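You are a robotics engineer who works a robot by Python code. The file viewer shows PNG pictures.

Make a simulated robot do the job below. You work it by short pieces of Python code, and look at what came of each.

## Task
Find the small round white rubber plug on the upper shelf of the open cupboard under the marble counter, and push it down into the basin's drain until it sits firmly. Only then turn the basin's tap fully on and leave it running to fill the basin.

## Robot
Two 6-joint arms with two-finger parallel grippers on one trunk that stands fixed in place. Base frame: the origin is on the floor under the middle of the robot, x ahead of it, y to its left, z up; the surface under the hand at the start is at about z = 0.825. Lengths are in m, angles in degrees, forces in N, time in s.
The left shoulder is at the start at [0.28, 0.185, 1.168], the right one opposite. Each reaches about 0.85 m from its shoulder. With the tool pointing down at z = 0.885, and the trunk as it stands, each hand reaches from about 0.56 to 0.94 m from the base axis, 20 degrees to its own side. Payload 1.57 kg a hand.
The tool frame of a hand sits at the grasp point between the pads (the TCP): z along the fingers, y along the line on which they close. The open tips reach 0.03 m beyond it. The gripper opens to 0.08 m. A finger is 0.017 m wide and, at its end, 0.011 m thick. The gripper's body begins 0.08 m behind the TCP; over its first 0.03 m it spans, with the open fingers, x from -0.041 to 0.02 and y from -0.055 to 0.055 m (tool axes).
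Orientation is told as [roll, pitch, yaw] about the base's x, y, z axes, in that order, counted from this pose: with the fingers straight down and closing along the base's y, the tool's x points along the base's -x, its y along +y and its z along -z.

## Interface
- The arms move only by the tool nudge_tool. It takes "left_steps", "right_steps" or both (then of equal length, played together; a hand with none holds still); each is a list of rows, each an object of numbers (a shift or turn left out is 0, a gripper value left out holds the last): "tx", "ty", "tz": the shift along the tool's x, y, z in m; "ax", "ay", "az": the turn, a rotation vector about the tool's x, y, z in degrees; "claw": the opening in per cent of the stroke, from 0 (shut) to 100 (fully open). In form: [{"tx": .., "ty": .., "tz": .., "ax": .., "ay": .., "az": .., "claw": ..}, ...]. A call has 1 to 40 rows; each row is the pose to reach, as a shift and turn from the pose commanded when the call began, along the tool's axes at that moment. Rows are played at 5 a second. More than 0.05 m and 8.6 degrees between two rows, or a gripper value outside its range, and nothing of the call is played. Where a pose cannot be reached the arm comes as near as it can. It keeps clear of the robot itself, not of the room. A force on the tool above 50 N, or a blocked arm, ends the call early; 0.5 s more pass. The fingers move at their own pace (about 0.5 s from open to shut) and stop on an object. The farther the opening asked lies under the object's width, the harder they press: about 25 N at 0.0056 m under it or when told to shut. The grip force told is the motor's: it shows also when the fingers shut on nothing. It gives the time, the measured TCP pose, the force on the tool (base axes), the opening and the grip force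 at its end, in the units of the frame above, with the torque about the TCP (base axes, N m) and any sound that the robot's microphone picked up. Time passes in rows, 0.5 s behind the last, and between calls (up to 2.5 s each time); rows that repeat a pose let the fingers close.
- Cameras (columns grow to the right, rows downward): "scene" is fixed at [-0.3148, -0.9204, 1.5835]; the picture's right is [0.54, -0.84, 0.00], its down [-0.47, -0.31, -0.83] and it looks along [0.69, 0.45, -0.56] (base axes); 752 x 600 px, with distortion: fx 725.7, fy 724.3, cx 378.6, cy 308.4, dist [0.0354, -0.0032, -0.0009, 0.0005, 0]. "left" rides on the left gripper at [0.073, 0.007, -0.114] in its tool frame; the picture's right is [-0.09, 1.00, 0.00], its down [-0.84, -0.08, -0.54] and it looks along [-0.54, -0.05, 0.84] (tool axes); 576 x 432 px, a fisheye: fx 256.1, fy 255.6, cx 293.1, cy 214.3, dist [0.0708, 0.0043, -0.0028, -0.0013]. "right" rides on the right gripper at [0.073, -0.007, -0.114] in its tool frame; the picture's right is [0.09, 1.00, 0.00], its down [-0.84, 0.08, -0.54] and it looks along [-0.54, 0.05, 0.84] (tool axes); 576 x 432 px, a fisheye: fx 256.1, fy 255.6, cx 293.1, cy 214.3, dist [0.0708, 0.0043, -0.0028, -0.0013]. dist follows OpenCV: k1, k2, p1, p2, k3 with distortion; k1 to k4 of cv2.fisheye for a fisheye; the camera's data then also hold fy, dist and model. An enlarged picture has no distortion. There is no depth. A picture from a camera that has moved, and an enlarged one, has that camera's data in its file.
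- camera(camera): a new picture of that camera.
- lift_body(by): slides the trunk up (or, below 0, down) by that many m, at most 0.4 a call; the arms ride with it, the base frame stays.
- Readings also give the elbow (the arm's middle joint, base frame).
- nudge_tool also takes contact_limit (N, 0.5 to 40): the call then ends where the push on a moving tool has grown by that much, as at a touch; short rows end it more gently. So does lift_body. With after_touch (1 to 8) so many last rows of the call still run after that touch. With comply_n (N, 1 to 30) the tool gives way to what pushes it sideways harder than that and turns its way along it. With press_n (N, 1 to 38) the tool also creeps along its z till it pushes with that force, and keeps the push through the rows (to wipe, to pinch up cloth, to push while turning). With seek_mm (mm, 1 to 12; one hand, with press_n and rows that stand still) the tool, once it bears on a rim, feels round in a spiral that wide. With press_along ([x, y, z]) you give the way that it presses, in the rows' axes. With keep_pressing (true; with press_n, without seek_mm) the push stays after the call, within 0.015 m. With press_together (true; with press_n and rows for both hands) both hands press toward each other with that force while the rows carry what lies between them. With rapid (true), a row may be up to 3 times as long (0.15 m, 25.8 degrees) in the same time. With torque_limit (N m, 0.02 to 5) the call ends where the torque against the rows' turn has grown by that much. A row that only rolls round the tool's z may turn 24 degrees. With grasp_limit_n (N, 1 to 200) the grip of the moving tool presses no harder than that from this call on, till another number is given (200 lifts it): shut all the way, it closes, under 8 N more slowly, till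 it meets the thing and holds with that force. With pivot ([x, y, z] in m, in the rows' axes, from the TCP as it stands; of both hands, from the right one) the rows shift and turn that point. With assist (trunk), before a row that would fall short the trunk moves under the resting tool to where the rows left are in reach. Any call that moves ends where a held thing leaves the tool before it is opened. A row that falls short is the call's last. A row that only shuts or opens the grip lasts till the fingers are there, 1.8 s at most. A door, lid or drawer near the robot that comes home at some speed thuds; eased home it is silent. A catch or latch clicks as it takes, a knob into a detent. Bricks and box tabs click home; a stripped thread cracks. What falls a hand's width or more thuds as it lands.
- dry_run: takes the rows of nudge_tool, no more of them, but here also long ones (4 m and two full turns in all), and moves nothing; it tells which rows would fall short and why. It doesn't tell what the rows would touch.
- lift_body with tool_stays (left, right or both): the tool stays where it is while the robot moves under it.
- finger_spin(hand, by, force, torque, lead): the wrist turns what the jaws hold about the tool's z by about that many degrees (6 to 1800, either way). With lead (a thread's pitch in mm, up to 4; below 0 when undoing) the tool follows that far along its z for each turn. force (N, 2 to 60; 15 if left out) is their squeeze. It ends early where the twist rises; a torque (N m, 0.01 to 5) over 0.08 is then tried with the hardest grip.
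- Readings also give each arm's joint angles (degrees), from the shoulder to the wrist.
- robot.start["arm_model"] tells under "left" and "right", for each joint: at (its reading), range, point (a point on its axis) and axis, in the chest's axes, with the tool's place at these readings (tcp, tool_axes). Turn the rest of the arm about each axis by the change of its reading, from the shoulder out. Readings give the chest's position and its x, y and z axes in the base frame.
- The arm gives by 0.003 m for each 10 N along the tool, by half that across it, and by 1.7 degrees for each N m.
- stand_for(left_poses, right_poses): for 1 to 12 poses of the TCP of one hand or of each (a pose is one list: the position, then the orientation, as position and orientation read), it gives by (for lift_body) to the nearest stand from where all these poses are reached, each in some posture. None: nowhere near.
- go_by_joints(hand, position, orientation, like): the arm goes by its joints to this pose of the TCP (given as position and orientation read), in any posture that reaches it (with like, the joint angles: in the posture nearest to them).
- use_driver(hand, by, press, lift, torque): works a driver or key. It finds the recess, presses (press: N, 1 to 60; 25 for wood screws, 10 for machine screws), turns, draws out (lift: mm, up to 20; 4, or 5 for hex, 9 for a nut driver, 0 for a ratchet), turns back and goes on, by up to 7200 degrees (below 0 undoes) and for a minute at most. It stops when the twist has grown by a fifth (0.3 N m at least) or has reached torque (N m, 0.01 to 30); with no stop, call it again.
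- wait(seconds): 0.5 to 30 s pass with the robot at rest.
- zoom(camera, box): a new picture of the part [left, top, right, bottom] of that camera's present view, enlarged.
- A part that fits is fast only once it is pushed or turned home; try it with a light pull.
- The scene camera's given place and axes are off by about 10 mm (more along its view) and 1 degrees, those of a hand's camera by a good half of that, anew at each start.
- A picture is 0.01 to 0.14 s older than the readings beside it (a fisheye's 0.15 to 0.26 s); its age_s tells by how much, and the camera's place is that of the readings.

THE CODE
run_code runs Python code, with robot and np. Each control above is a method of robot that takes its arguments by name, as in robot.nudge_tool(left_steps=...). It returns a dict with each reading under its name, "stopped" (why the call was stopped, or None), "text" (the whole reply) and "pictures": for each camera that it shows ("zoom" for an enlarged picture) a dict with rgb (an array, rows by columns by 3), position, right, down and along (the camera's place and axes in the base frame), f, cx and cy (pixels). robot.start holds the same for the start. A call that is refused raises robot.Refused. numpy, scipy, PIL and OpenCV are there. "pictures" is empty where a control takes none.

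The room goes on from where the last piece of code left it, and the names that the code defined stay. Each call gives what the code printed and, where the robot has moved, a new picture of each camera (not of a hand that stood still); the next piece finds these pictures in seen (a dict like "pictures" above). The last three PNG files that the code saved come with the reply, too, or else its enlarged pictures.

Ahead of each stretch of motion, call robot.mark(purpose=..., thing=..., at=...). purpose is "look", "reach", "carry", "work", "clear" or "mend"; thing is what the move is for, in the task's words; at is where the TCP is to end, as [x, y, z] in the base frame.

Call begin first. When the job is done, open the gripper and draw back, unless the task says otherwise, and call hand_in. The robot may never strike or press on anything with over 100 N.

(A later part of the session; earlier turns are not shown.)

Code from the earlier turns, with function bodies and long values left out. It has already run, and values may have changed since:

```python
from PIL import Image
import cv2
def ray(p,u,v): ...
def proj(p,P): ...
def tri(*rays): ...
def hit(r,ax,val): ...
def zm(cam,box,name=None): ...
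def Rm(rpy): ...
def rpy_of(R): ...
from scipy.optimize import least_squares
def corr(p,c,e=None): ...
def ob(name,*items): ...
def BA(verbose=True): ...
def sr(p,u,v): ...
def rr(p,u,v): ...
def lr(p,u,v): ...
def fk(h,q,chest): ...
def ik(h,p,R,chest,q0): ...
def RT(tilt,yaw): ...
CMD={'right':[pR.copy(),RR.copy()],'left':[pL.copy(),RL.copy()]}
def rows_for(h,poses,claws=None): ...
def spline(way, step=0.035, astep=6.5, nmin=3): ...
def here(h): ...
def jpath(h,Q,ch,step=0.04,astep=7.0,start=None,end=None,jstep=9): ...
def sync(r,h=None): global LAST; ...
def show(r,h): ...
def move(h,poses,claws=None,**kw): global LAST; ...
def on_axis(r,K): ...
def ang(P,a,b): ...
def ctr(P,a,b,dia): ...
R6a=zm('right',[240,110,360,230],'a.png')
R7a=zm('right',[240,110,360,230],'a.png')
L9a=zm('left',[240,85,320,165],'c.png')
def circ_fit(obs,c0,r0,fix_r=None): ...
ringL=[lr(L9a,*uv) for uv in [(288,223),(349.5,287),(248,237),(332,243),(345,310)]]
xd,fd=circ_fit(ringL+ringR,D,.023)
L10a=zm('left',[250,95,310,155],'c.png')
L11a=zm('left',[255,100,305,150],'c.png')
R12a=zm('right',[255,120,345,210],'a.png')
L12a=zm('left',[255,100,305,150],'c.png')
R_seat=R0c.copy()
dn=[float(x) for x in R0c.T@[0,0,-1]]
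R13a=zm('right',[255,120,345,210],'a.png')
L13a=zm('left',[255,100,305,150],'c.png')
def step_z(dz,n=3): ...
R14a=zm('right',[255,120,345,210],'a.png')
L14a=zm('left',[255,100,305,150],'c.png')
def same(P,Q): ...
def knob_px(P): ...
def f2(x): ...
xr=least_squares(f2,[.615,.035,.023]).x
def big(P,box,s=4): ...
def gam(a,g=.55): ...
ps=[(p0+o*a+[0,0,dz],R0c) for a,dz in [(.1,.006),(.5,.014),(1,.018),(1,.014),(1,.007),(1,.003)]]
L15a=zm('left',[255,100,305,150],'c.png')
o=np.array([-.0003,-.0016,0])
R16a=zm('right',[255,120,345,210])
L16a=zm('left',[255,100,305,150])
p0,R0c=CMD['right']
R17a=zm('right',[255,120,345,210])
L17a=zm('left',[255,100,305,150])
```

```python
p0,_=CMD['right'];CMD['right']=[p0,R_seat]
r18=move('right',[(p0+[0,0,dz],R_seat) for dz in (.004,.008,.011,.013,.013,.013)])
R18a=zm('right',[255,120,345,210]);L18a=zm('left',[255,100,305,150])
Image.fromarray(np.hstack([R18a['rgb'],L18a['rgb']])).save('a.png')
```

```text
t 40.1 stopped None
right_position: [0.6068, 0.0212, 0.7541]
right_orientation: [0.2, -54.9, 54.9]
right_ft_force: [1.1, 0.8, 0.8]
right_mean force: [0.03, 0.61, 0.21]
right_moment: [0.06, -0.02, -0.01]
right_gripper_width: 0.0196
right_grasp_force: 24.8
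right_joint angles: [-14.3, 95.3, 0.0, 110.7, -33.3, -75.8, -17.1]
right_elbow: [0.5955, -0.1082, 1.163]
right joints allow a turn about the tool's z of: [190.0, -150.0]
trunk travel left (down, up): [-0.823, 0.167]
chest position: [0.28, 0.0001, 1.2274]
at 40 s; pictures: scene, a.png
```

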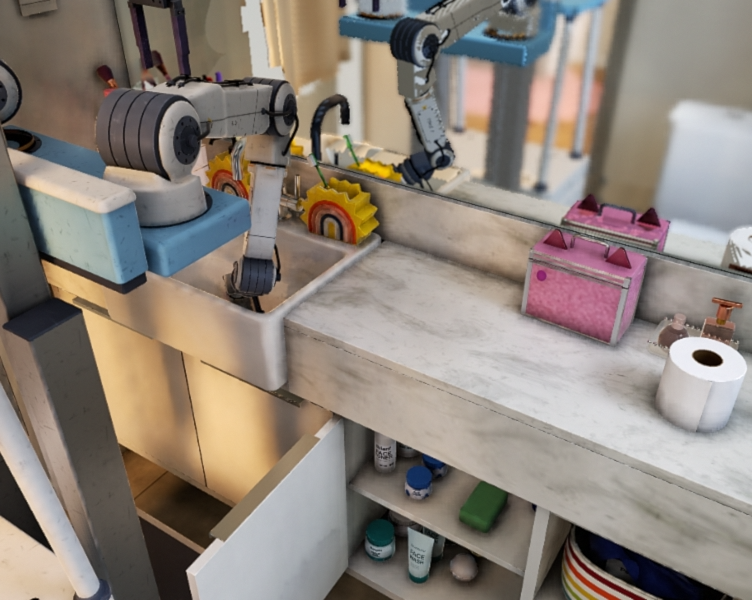

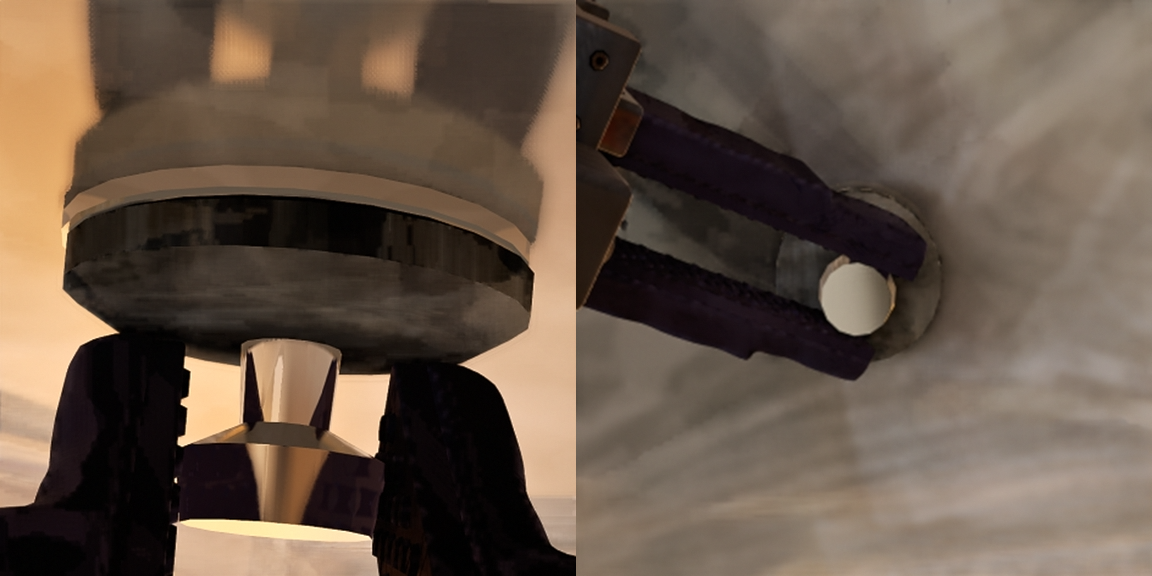

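```python
r19=step_z(.0015,4)
R19a=zm('right',[255,120,345,210]);L19a=zm('left',[255,100,305,150])
Image.fromarray(np.hstack([R19a['rgb'],L19a['rgb']])).save('a.png')
```

```text
0.0015 None [0.6067, 0.0236, 0.7566] [0.1, -54.9, 54.8] [0.5, 0.1, -1.5] [0.23, 0.35, 0.05] []
at 41 s; pictures: scene, a.png
```

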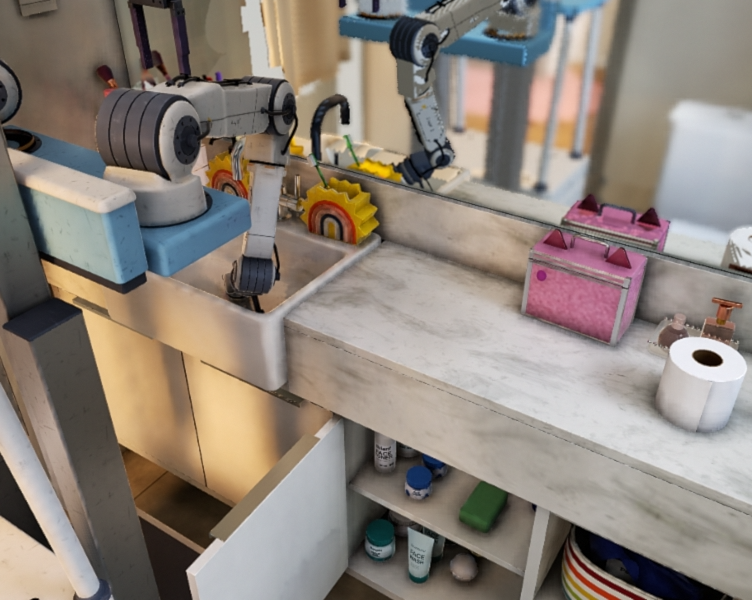

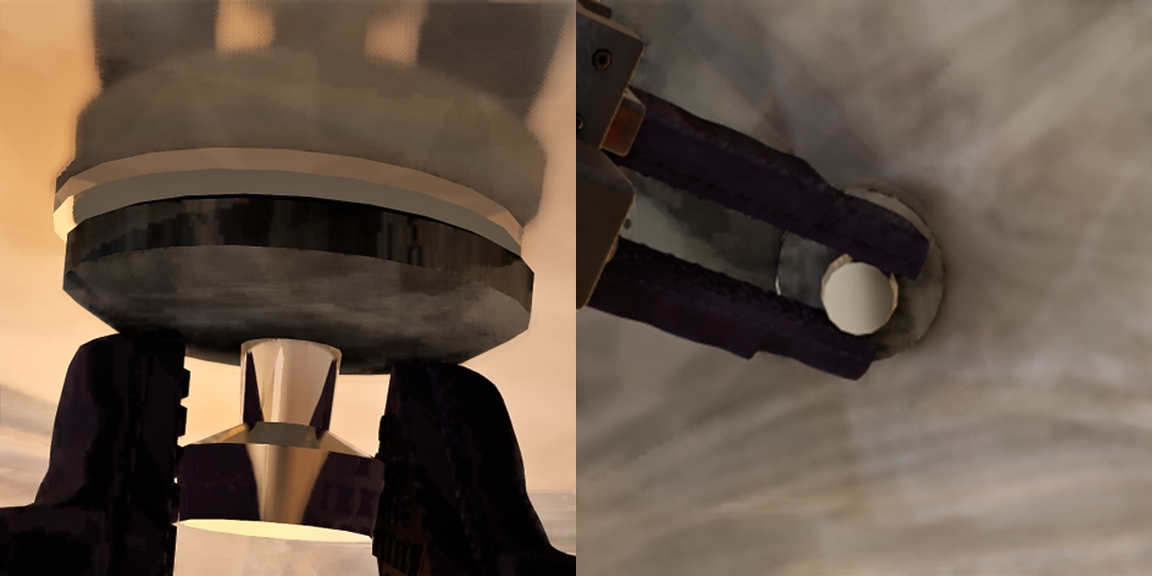

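```python
def koff(P,u,v,h): return (hit(lr(same(P,L9a),u,v),2,.7475+h)[:2]-xd[:2])*1000
print('17',koff(L17a,854-576,299.5,-.0005),'18',koff(L18a,855.5-576,299.5,.0003),'19',koff(L19a,857.5-576,298.5,.0018))
p0,R0c=CMD['right'];p_free=p0.copy()   # plug about 1.7 mm above its seat here
robot.mark(purpose="mend",thing="small round white rubber plug",at=[0.6065,0.022,0.753])
o=np.array([.0003,-.0008,0])
ps=[(p0+o*a+[0,0,dz],R0c) for a,dz in [(.1,.008),(.5,.022),(1,.034),(1,.034),(1,.026),(1,.018)]]
r20=move('right',ps)
R20a=zm('right',[245,90,365,210]);L20a=zm('left',[255,100,305,150])
Image.fromarray(np.hstack([R20a['rgb'],L20a['rgb']])).save('a.png')
```

```text
17 [ 0.8379 -0.8482] 18 [ 0.6977 -0.3878] 19 [0.155  0.2894]
t 42.7 stopped None
right_position: [0.6053, 0.0205, 0.7747]
right_orientation: [0.1, -54.9, 54.8]
right_ft_force: [0.8, 0.1, -0.7]
right_moment: [0.01, -0.02, 0.02]
right_gripper_width: 0.0196
right_grasp_force: 25.2
right_joint angles: [-14.3, 92.2, 0.0, 114.8, -33.2, -76.6, -17.6]
right_elbow: [0.5971, -0.104, 1.1815]
right joints allow a turn about the tool's z of: [190.0, -150.0]
trunk travel left (down, up): [-0.823, 0.167]
chest position: [0.28, 0.0001, 1.2275]
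at 43 s; pictures: scene, right, a.png
```

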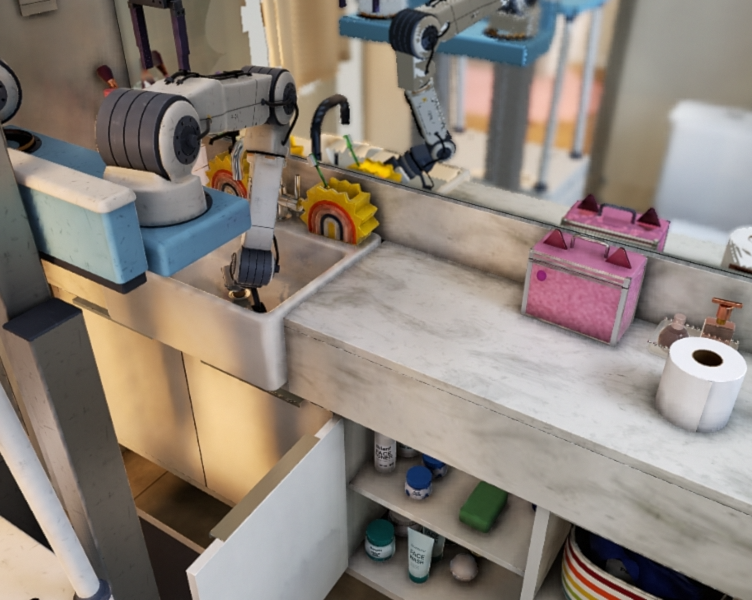

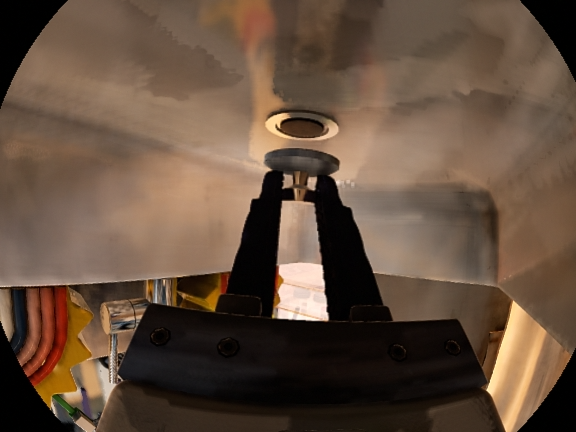

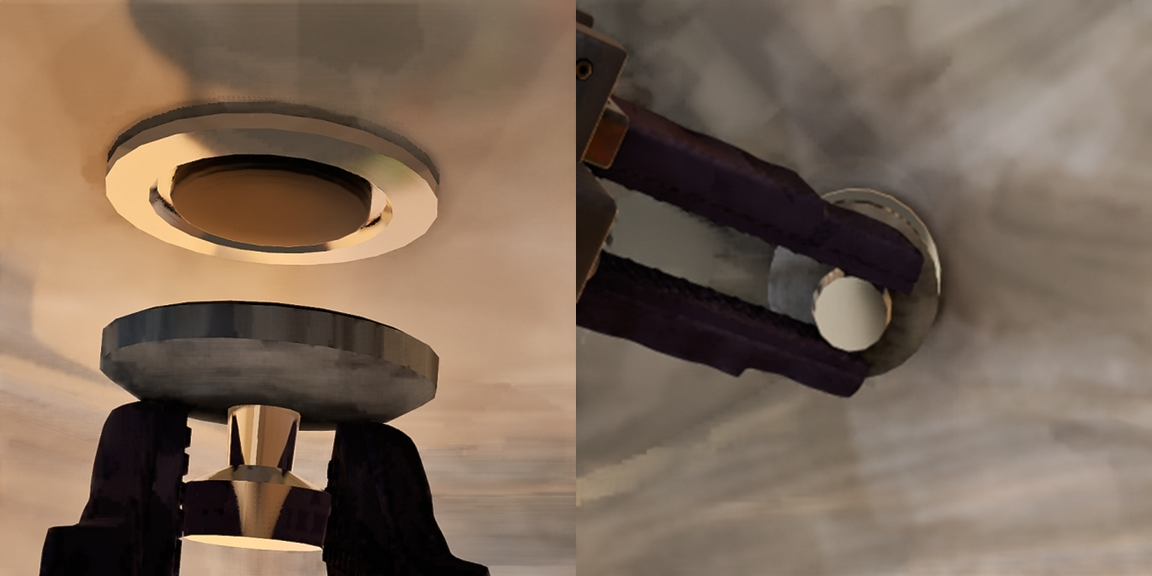

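```python
print(koff(L20a,850-576,314.5,.0197))
a=ctr(R20a,(105,186),(438,204),.0454);b2=ctr(R20a,(100,364),(437,385),.0457)
print(a,b2,b2-a,(b2-a)@R_seat[:,1])
ring=hit(rr(R20a,271.5,195),2,.72);print(ring)
a=ctr(R18a,(62,235),(530,265),.0454);b2=ctr(R18a,(63,284),(532,316),.0457);print('18',b2-a,(b2-a)@R_seat[:,1])
R20b=zm('right',[262,95,342,160],'a.png')
S20a=zm('scene',[205,255,280,320],'c.png')
```

```text
[-0.0829 -0.914 ]
[0.6159 0.0347 0.7199] [0.6148 0.036  0.7447] [-0.0011  0.0013  0.0248] 0.001720728711265208
[0.6157 0.0345 0.72  ]
18 [-0.      0.0011  0.0047] 0.0006240646598805977
at 43 s; pictures: a.png, c.png
```

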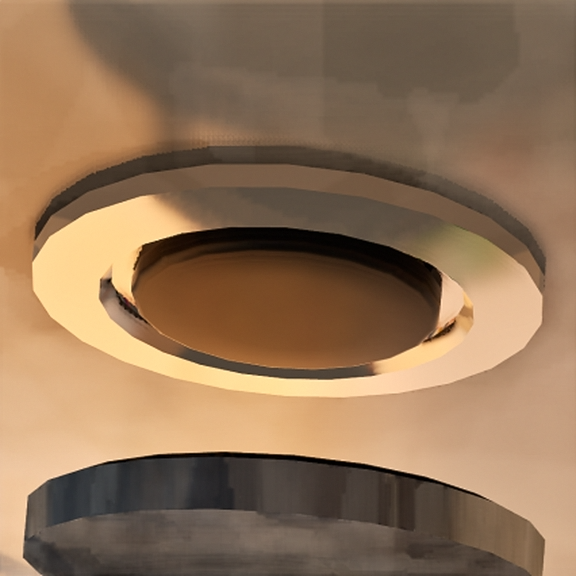

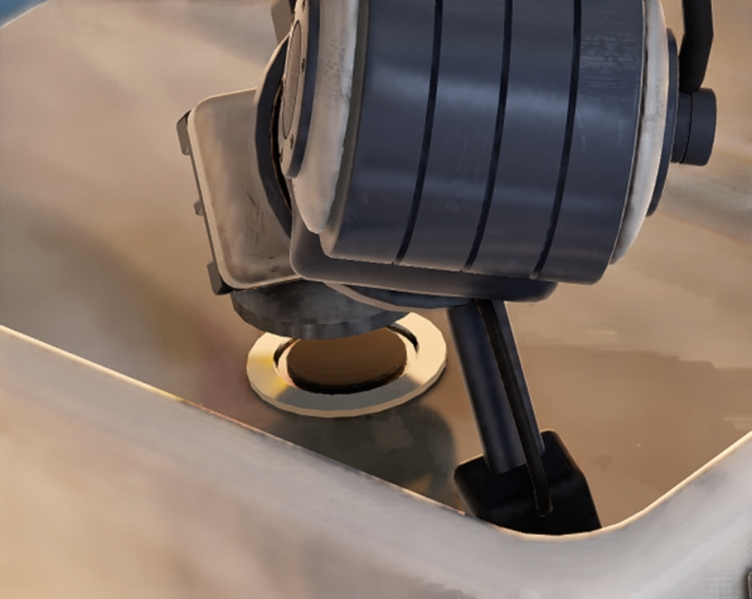

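```python
p0,R0c=CMD['right']
o=np.array([.0013,-.0003,0])
ps=[(p0+o+[0,0,-dz],R0c) for dz in (.001,.004,.007,.009,.011,.013,.015,.0165,.018,.019,.020,.021,.022)]
r21=move('right',ps,contact_limit=3)
R21a=zm('right',[255,120,345,210]);L21a=zm('left',[255,100,305,150])
Image.fromarray(np.hstack([R21a['rgb'],L21a['rgb']])).save('a.png')
```

```text
t 45.9 stopped stopped in row 13 (right hand): the force on the tool changed by as much as was asked; the commanded pose now lies on the row's line, as far along as the tool got
right_position: [0.607, 0.0205, 0.7556]
right_orientation: [0.2, -55.0, 54.7]
right_ft_force: [-0.3, 0.0, 1.0]
right_moment: [0.03, 0.01, 0.05]
right_gripper_width: 0.0196
right_grasp_force: 25.8
right_joint angles: [-14.0, 95.4, 0.0, 110.7, -33.6, -75.9, -17.3]
right_elbow: [0.5933, -0.1072, 1.1622]
right joints allow a turn about the tool's z of: [190.0, -150.0]
trunk travel left (down, up): [-0.823, 0.167]
chest position: [0.28, 0.0001, 1.2275]
stopped in row 13 (right hand): the force on the tool changed by as much as was asked; the commanded pose now lies on the row's line, as far along as the tool got
at 46 s; pictures: scene, right, a.png
```

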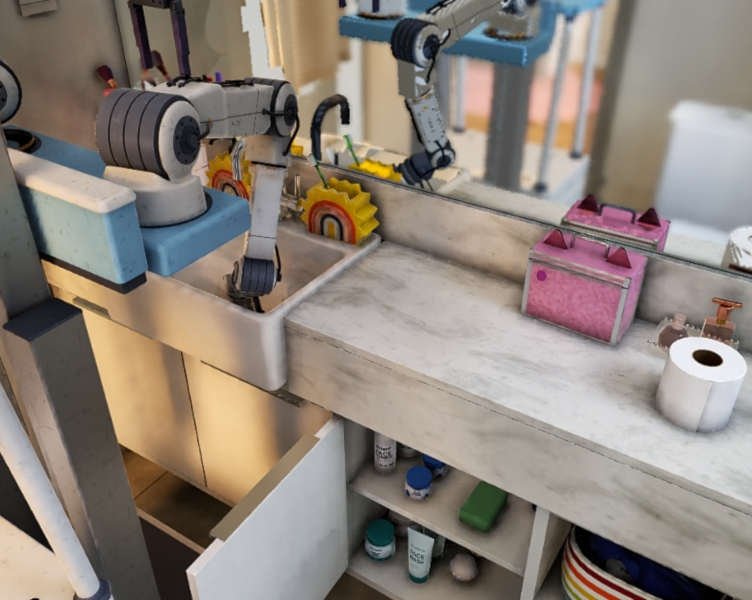

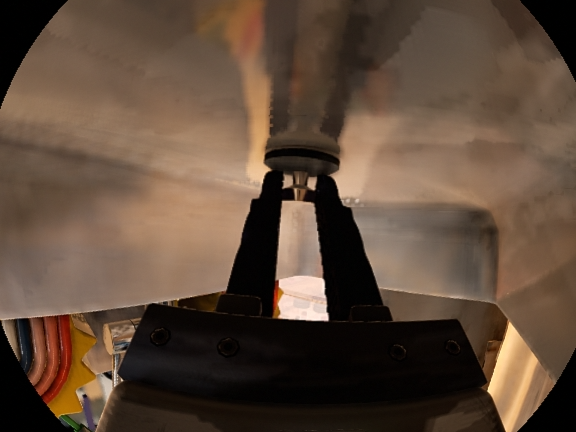

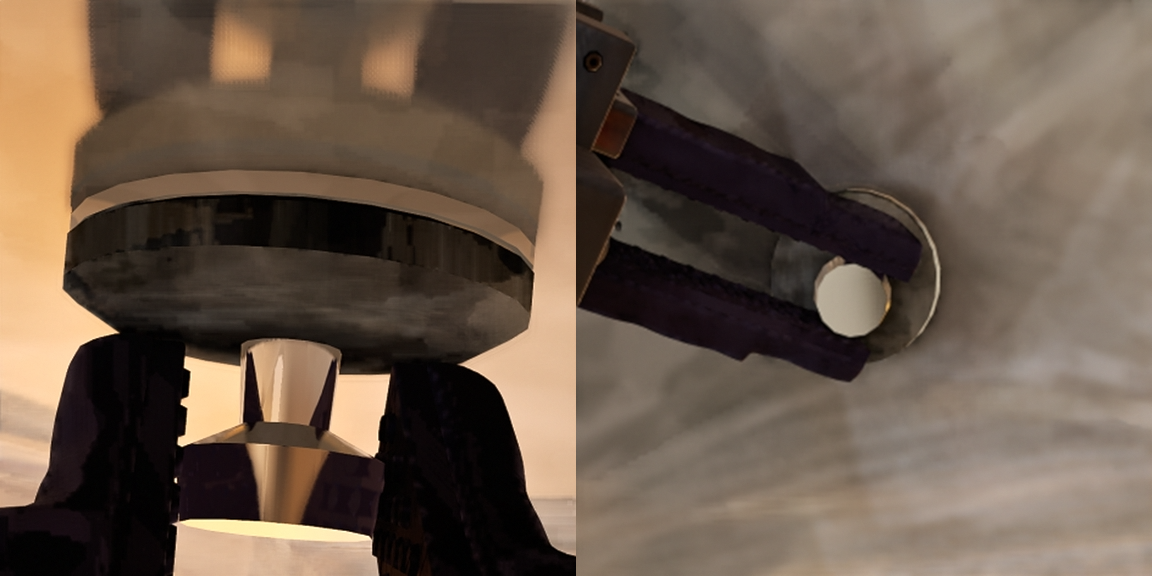

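```python
p0,_=CMD['right'];CMD['right']=[p0,R_seat]
robot.mark(purpose="work",thing="small round white rubber plug",at=[0.6065,0.0215,0.753])
r22=move('right',[(p0+[-.0008,.0008,0],R_seat)]*12,press_n=37,press_along=dn)
print(r22.keys())
R22a=zm('right',[255,120,345,210]);L22a=zm('left',[255,100,305,150])
p0,_=CMD['right'];CMD['right']=[p0,R_seat]
r23=move('right',[(p0+[0,0,dz],R_seat) for dz in (.004,.008,.0105,.0115,.0115,.0115,.0115)])
R23a=zm('right',[255,120,345,210]);L23a=zm('left',[255,100,305,150])
Image.fromarray(np.hstack([R22a['rgb'],L22a['rgb']])).save('a.png');Image.fromarray(np.hstack([R23a['rgb'],L23a['rgb']])).save('b.png')
```

```text
t 48.5 stopped None
right_position: [0.6078, 0.0211, 0.7535]
right_orientation: [-0.2, -56.8, 55.1]
right_ft_force: [-5.3, -5.7, 35.8]
right_mean force: [-4.29, -5.1, 33.55]
right_moment: [0.42, -0.25, 0.05]
right_gripper_width: 0.0196
right_grasp_force: 25.0
right_joint angles: [-13.4, 96.8, 0.0, 109.4, -34.6, -77.5, -17.6]
right_elbow: [0.5938, -0.1124, 1.1531]
right joints allow a turn about the tool's z of: [180.0, -150.0]
trunk travel left (down, up): [-0.823, 0.167]
chest position: [0.2783, -0.0013, 1.2283]
dict_keys(['stopped', 'text', 't', 'left_position', 'left_orientation', 'left_ft_force', 'left_mean force', 'left_moment', 'left_gripper_width', 'left_grasp_force', 'left_joint angles', 'left_elbow', 'right_position', 'right_orientation', 'right_ft_force', 'right_mean force', 'right_moment', 'right_gripper_width', 'right_grasp_force', 'right_joint angles', 'right_elbow', "right joints allow a turn about the tool's z of", 'trunk travel left (down, up)', 'chest position', 'chest axes', 'pictures'])
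t 49.9 stopped None
right_position: [0.6072, 0.0228, 0.7551]
right_orientation: [0.0, -55.2, 54.9]
right_ft_force: [-0.7, -0.7, 5.0]
right_mean force: [-0.39, -1.13, 4.94]
right_moment: [0.12, -0.11, 0.02]
right_gripper_width: 0.0196
right_grasp_force: 25.2
right_joint angles: [-14.1, 95.6, 0.0, 110.4, -33.6, -76.0, -17.2]
right_elbow: [0.5954, -0.1085, 1.1639]
right joints allow a turn about the tool's z of: [190.0, -150.0]
trunk travel left (down, up): [-0.823, 0.167]
chest position: [0.2799, -0.0002, 1.2284]
at 50 s; pictures: scene, a.png, b.png
```

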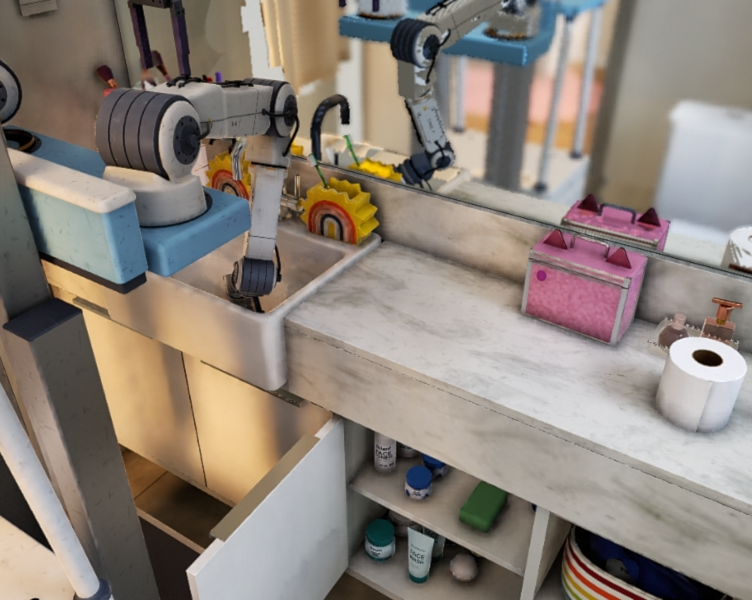

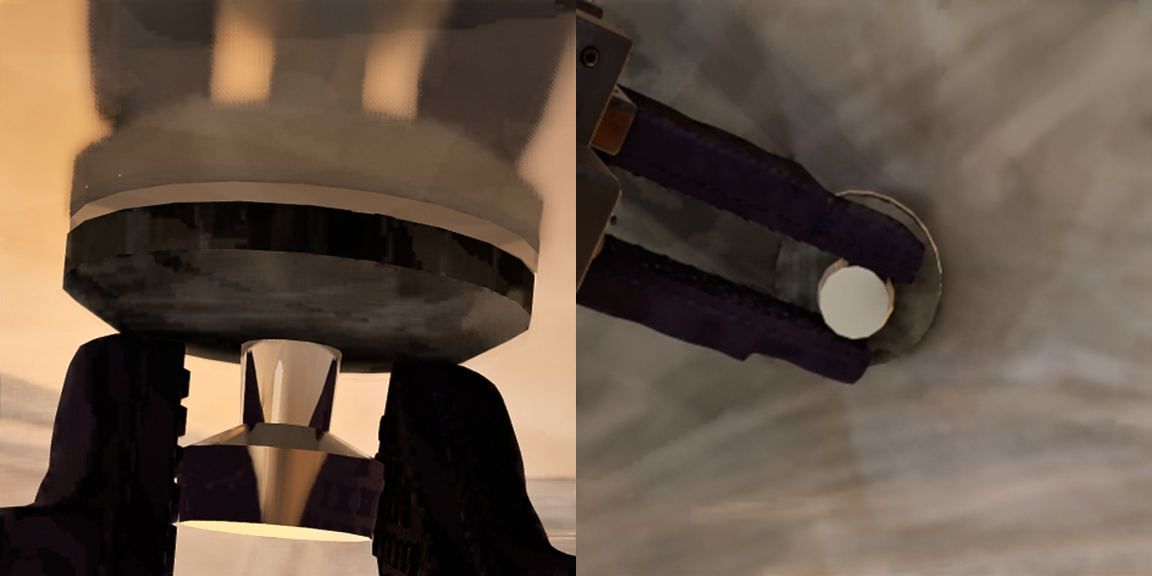

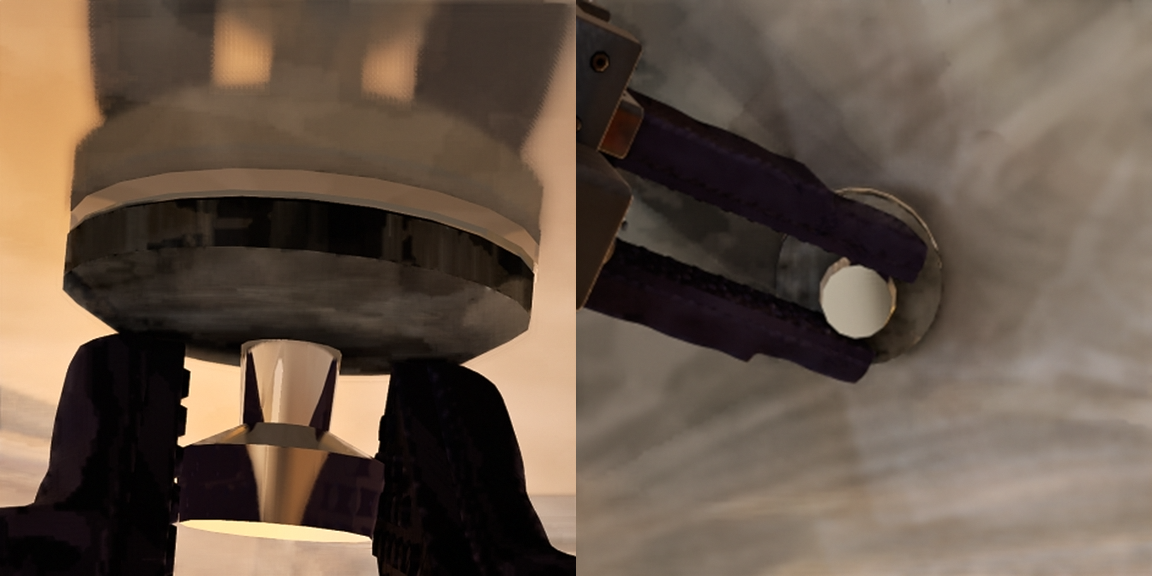

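```python
def edge(P):
    g=P['rgb'][:,230:290,0].astype(float).mean(1);d=np.diff(g)[130:200];i=int(np.argmax(d));ww=np.maximum(d[i-1:i+2],0)
    return round(130+i+float(ww@[-1,0,1]/ww.sum()),1)
print([(n,edge(P)) for n,P in [('12',R12a),('16',R16a),('18',R18a),('19',R19a),('21',R21a),('22',R22a),('23',R23a)]])
for dz in (.0012,.0006,.0006,.0005,.0005):
    r24=step_z(dz,4);R24a=zm('right',[255,120,345,210]);e_=edge(R24a);print('edge',e_)
    if r24['right_mean force'][2]<-1.3 or e_<160: break
L24a=zm('left',[255,100,305,150])
Image.fromarray(np.hstack([R24a['rgb'],L24a['rgb']])).save('a.png')
```

```text
[('12', 167.8), ('16', 168.8), ('18', 165.0), ('19', 147.7), ('21', 169.8), ('22', 181.3), ('23', 168.0)]
0.0012 None [0.6069, 0.023, 0.7552] [-0.1, -55.2, 54.9] [2.1, -0.3, 3.0] [1.67, -0.6, 2.49] []
edge 166.4
0.0006 None [0.6047, 0.0213, 0.7551] [0.1, -54.9, 54.7] [0.7, 0.9, 0.8] [0.85, 0.42, 1.01] []
edge 167.9
0.0006 None [0.6048, 0.0212, 0.7551] [0.1, -54.9, 54.7] [-0.6, -0.2, 0.8] [-0.04, 0.41, 0.48] []
edge 168.1
0.0005 None [0.6047, 0.0215, 0.7553] [0.1, -54.8, 54.8] [1.2, 0.0, -0.3] [0.3, -0.59, 0.29] []
edge 165.9
0.0005 None [0.6065, 0.0206, 0.755] [0.1, -54.8, 54.8] [0.0, 0.4, 0.4] [0.12, -0.25, -0.29] []
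edge 159.8
at 54 s; pictures: scene, a.png
```

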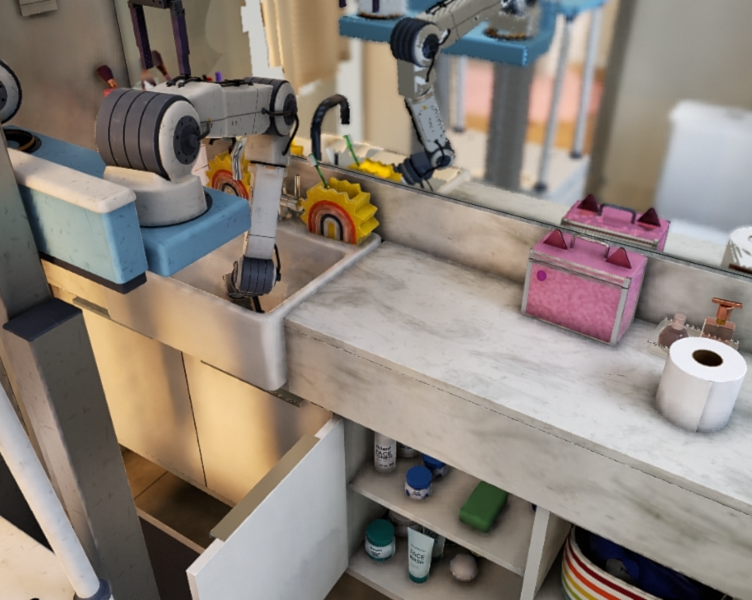

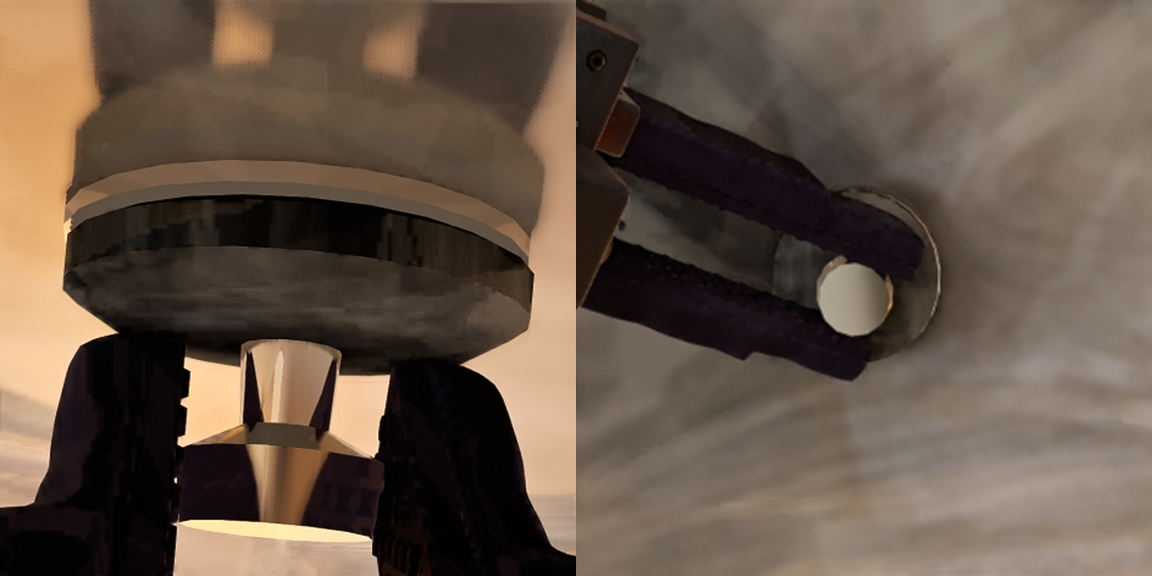

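```python
p0,R0c=CMD['right']
robot.mark(purpose="mend",thing="small round white rubber plug",at=[0.6065,0.0215,0.753])
o=np.array([0,.0004,0])
r25=move('right',[(p0+o+[0,0,dz],R0c) for dz in (.010,.028,.042,.042,.028,.014,.006,.002,0)])
R25a=zm('right',[255,120,345,210]);L25a=zm('left',[255,100,305,150]);print(edge(R25a))
p0,R0c=CMD['right']
robot.mark(purpose="work",thing="small round white rubber plug",at=[0.6065,0.0215,0.753])
r26=move('right',[(p0,R0c)]*5,press_n=14,press_along=dn,seek_mm=3)
R26a=zm('right',[255,120,345,210]);L26a=zm('left',[255,100,305,150]);print(edge(R26a))
Image.fromarray(np.hstack([R25a['rgb'],L25a['rgb']])).save('a.png');Image.fromarray(np.hstack([R26a['rgb'],L26a['rgb']])).save('b.png')
```

```text
t 56.6 stopped None
right_position: [0.606, 0.0218, 0.7563]
right_orientation: [0.1, -54.8, 54.8]
right_ft_force: [-0.6, 0.4, -0.4]
right_moment: [0.01, 0.02, 0.0]
right_gripper_width: 0.0196
right_grasp_force: 25.6
right_joint angles: [-14.2, 95.1, 0.0, 111.0, -33.4, -75.8, -17.1]
right_elbow: [0.5952, -0.1055, 1.1612]
right joints allow a turn about the tool's z of: [190.0, -150.0]
trunk travel left (down, up): [-0.823, 0.167]
chest position: [0.2801, -0.0002, 1.2284]
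132.9
t 74.0 stopped None
right_position: [0.6029, 0.0204, 0.7552]
right_orientation: [-0.4, -55.4, 53.9]
right_ft_force: [0.6, -5.1, 8.8]
right_mean force: [-0.26, -0.92, 7.42]
right_moment: [0.02, -0.1, -0.06]
right_gripper_width: 0.0196
right_grasp_force: 24.6
right_joint angles: [-15.0, 96.2, 0.0, 111.3, -31.4, -78.1, -17.3]
right_elbow: [0.593, -0.103, 1.1562]
right joints allow a turn about the tool's z of: [190.0, -150.0]
the right tool went since the first touch: [-0.0039, -0.0012, -0.0003]
trunk travel left (down, up): [-0.823, 0.167]
chest position: [0.2799, -0.0004, 1.2285]
183.9
at 74 s; pictures: scene, right, a.png, b.png
```

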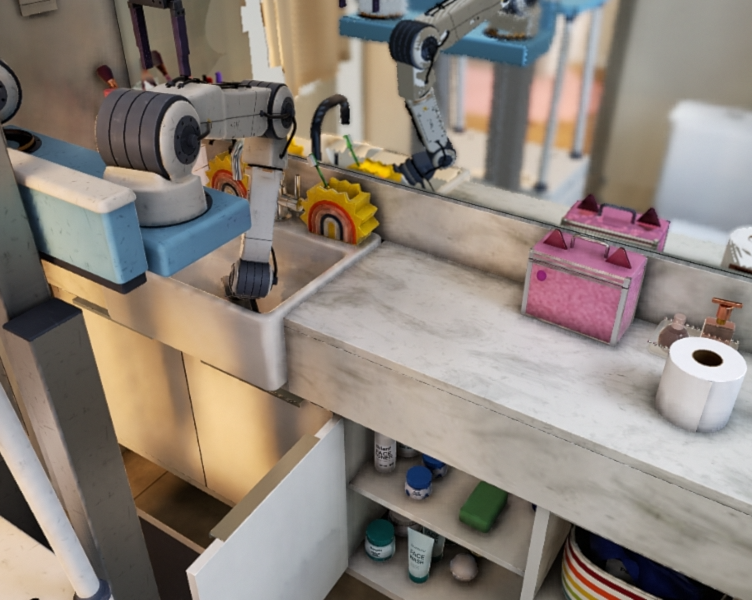

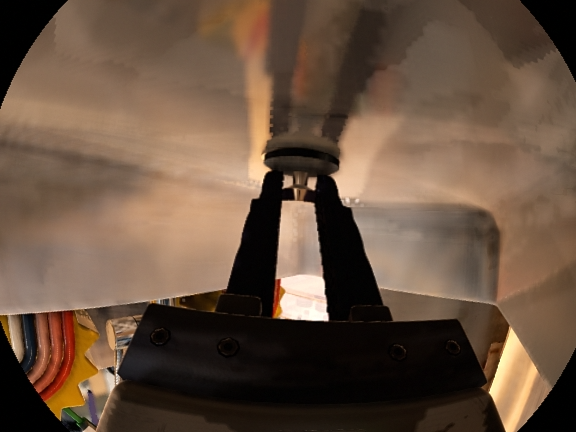

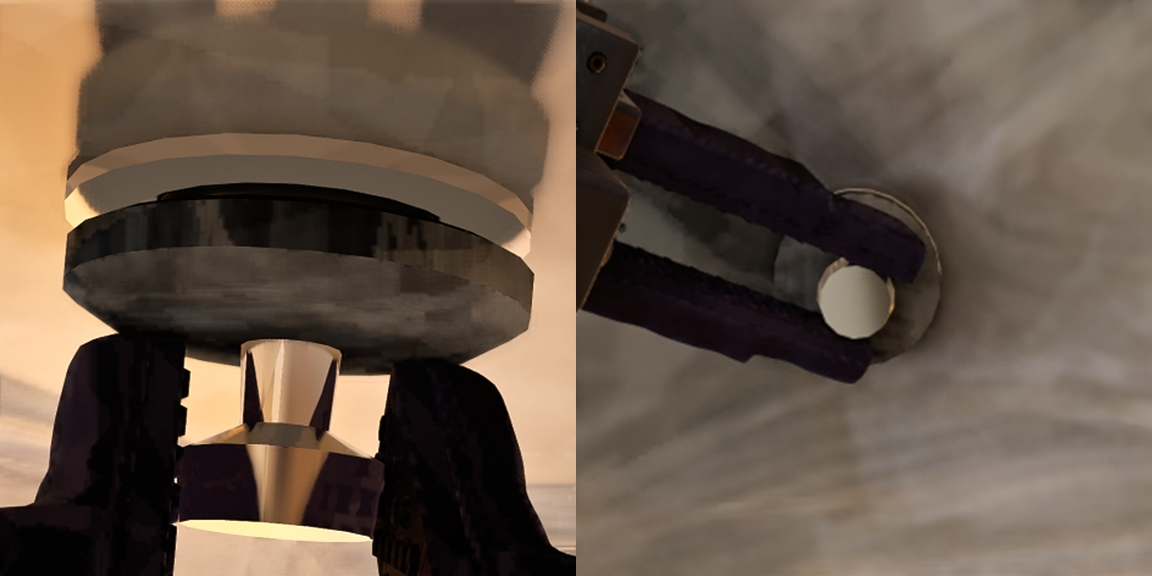

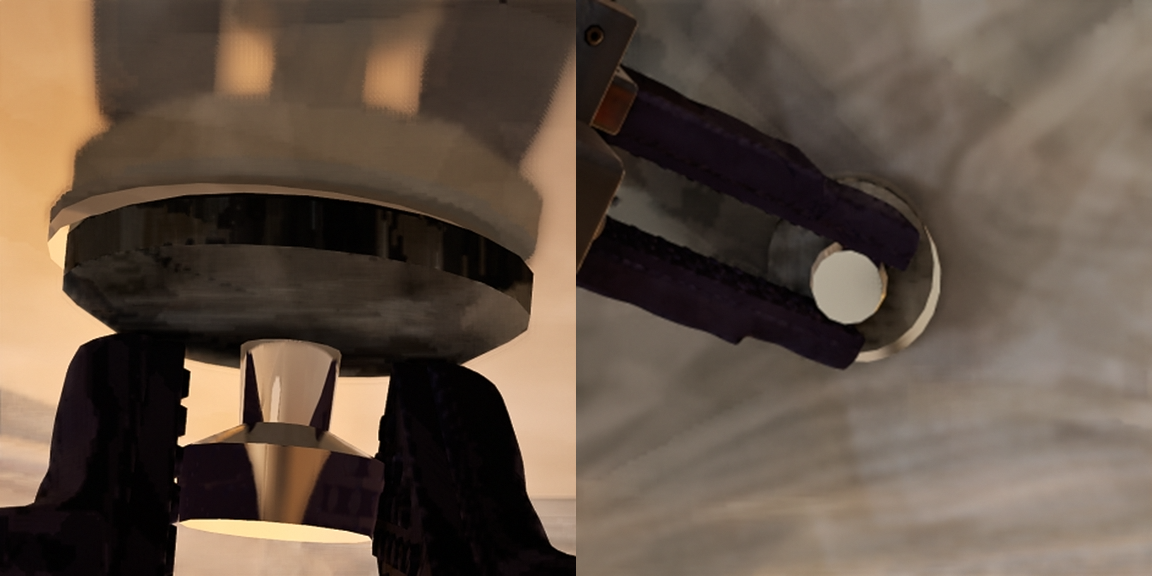

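```python
print(koff(L26a,847-576,287,0),koff(L25a,854.5-576,301.5,.003))
# the commanded pose is unknown by a few mm after the spiral: rise, then measure
p0,_=CMD['right'];CMD['right']=[p0,R_seat]
robot.mark(purpose="mend",thing="small round white rubber plug",at=[0.6065,0.0215,0.753])
o=np.array([.0036,-.0002,0])
r27=move('right',[(p0+o*a+[0,0,dz],R_seat) for a,dz in [(0,.008),(.5,.024),(1,.036),(1,.030),(1,.018),(1,.012),(1,.012)]])
R27a=zm('right',[255,120,345,210]);L27a=zm('left',[255,100,305,150])
Image.fromarray(np.hstack([R27a['rgb'],L27a['rgb']])).save('a.png')
```

```text
[-2.6852 -2.2544] [ 0.573  -0.5275]
t 75.7 stopped None
right_position: [0.6054, 0.0226, 0.7637]
right_orientation: [0.1, -54.8, 54.8]
right_ft_force: [0.2, 0.8, -0.1]
right_moment: [0.02, 0.0, 0.02]
right_gripper_width: 0.0196
right_grasp_force: 25.3
right_joint angles: [-14.6, 94.1, 0.0, 112.6, -32.9, -76.4, -17.3]
right_elbow: [0.5934, -0.1031, 1.1669]
right joints allow a turn about the tool's z of: [190.0, -150.0]
trunk travel left (down, up): [-0.823, 0.167]
chest position: [0.2801, -0.0002, 1.2284]
at 76 s; pictures: scene, right, a.png
```

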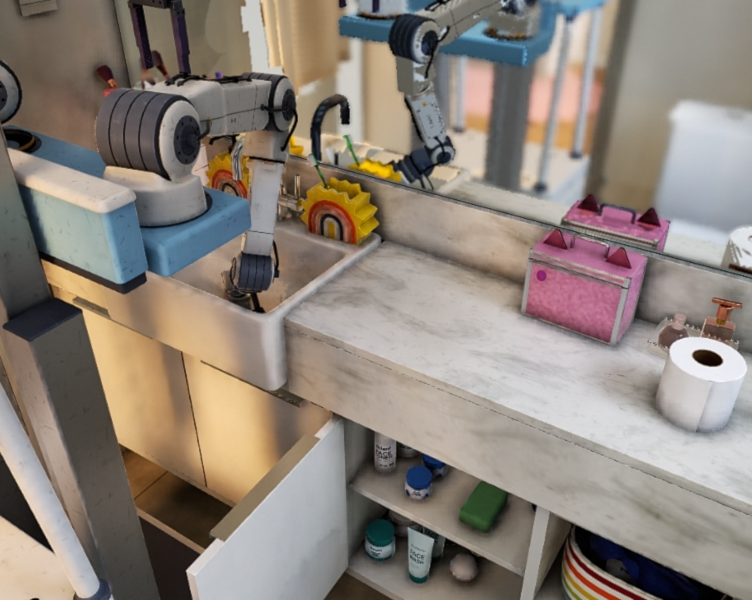

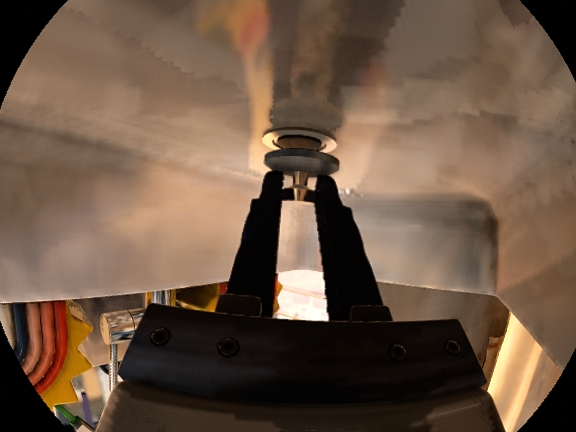

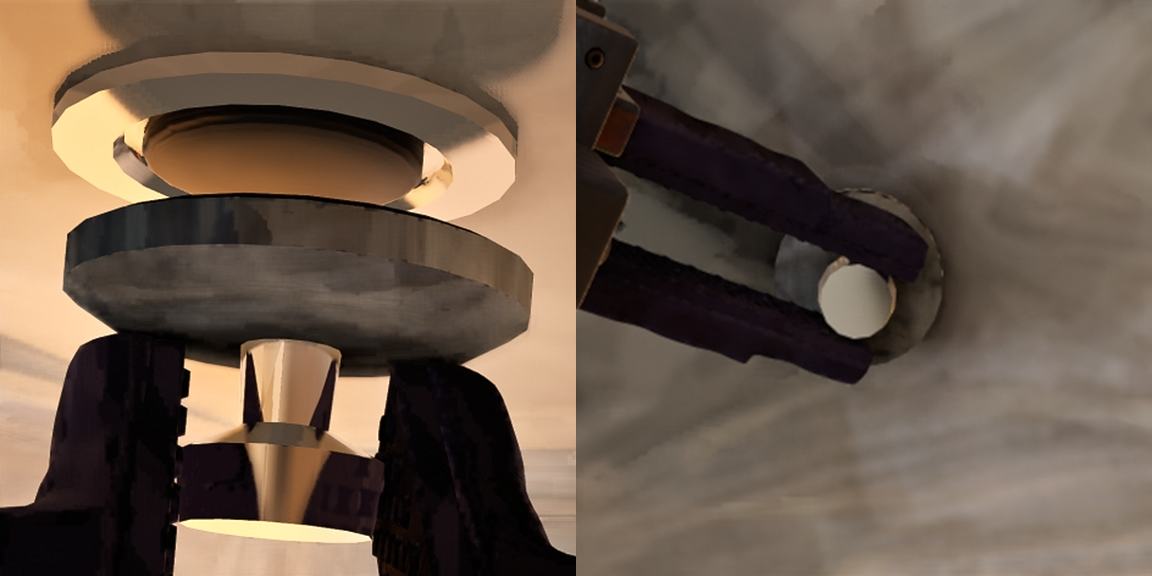

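```python
print(koff(L27a,279.5,301,.0097))
p0,R0c=CMD['right']
robot.mark(purpose="work",thing="small round white rubber plug",at=[0.6065,0.0215,0.753])
o=np.array([.0016,-.0003,0])
r28=move('right',[(p0+o+[0,0,-dz],R0c) for dz in (.002,.006,.009,.011,.013,.015,.016,.016,.016,.016)])
R28a=zm('right',[255,120,345,210]);L28a=zm('left',[255,100,305,150]);print(edge(R28a))
def pull_test(first):
    for dz in (first,.001,.0007,.0006,.0006,.0006,.0006):
        r=step_z(dz,3);P=zm('right',[255,120,345,210]);e_=edge(P);print('edge',e_)
        if r['right_mean force'][2]<-1.5 or e_<162: break
    return r,P
r29,R29a=pull_test(float(np.clip(r28['right_mean force'][2]/3000-.0003,.001,.006)))
L29a=zm('left',[255,100,305,150])
Image.fromarray(np.hstack([R28a['rgb'],L28a['rgb']])).save('a.png');Image.fromarray(np.hstack([R29a['rgb'],L29a['rgb']])).save('b.png')
```

```text
[-1.0507  0.2419]
t 77.7 stopped None
right_position: [0.6067, 0.0231, 0.7537]
right_orientation: [-0.1, -55.8, 55.0]
right_ft_force: [-4.5, -1.1, 20.7]
right_mean force: [-4.1, -0.76, 20.05]
right_moment: [0.2, -0.08, 0.05]
right_gripper_width: 0.0196
right_grasp_force: 24.7
right_joint angles: [-14.2, 96.1, 0.0, 110.0, -33.6, -76.6, -17.2]
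right_elbow: [0.5895, -0.107, 1.1572]
right joints allow a turn about the tool's z of: [190.0, -150.0]
trunk travel left (down, up): [-0.823, 0.167]
chest position: [0.2794, -0.0003, 1.2287]
171.9
0.006 None [0.6069, 0.0234, 0.754] [-0.1, -55.4, 55.0] [0.2, 1.4, 3.8] [0.27, 0.94, 5.17] []
edge 168.6
0.001 None [0.6057, 0.0217, 0.7547] [-0.1, -54.8, 54.9] [-0.1, -0.4, 2.0] [1.2, 0.53, 1.31] []
edge 166.5
0.0007 None [0.6074, 0.0217, 0.7556] [0.1, -54.8, 54.8] [0.1, -0.1, 0.9] [-0.14, -0.12, 0.82] []
edge 167.4
0.0006 None [0.6075, 0.0217, 0.7556] [0.1, -54.8, 54.9] [-1.2, 0.0, 1.0] [-0.24, 0.02, 0.72] []
edge 168.1
0.0006 None [0.6066, 0.0214, 0.7561] [0.0, -54.7, 54.8] [0.1, 0.0, -0.2] [-0.05, -0.3, -0.05] []
edge 160.9
at 81 s; pictures: scene, right, a.png, b.png
```

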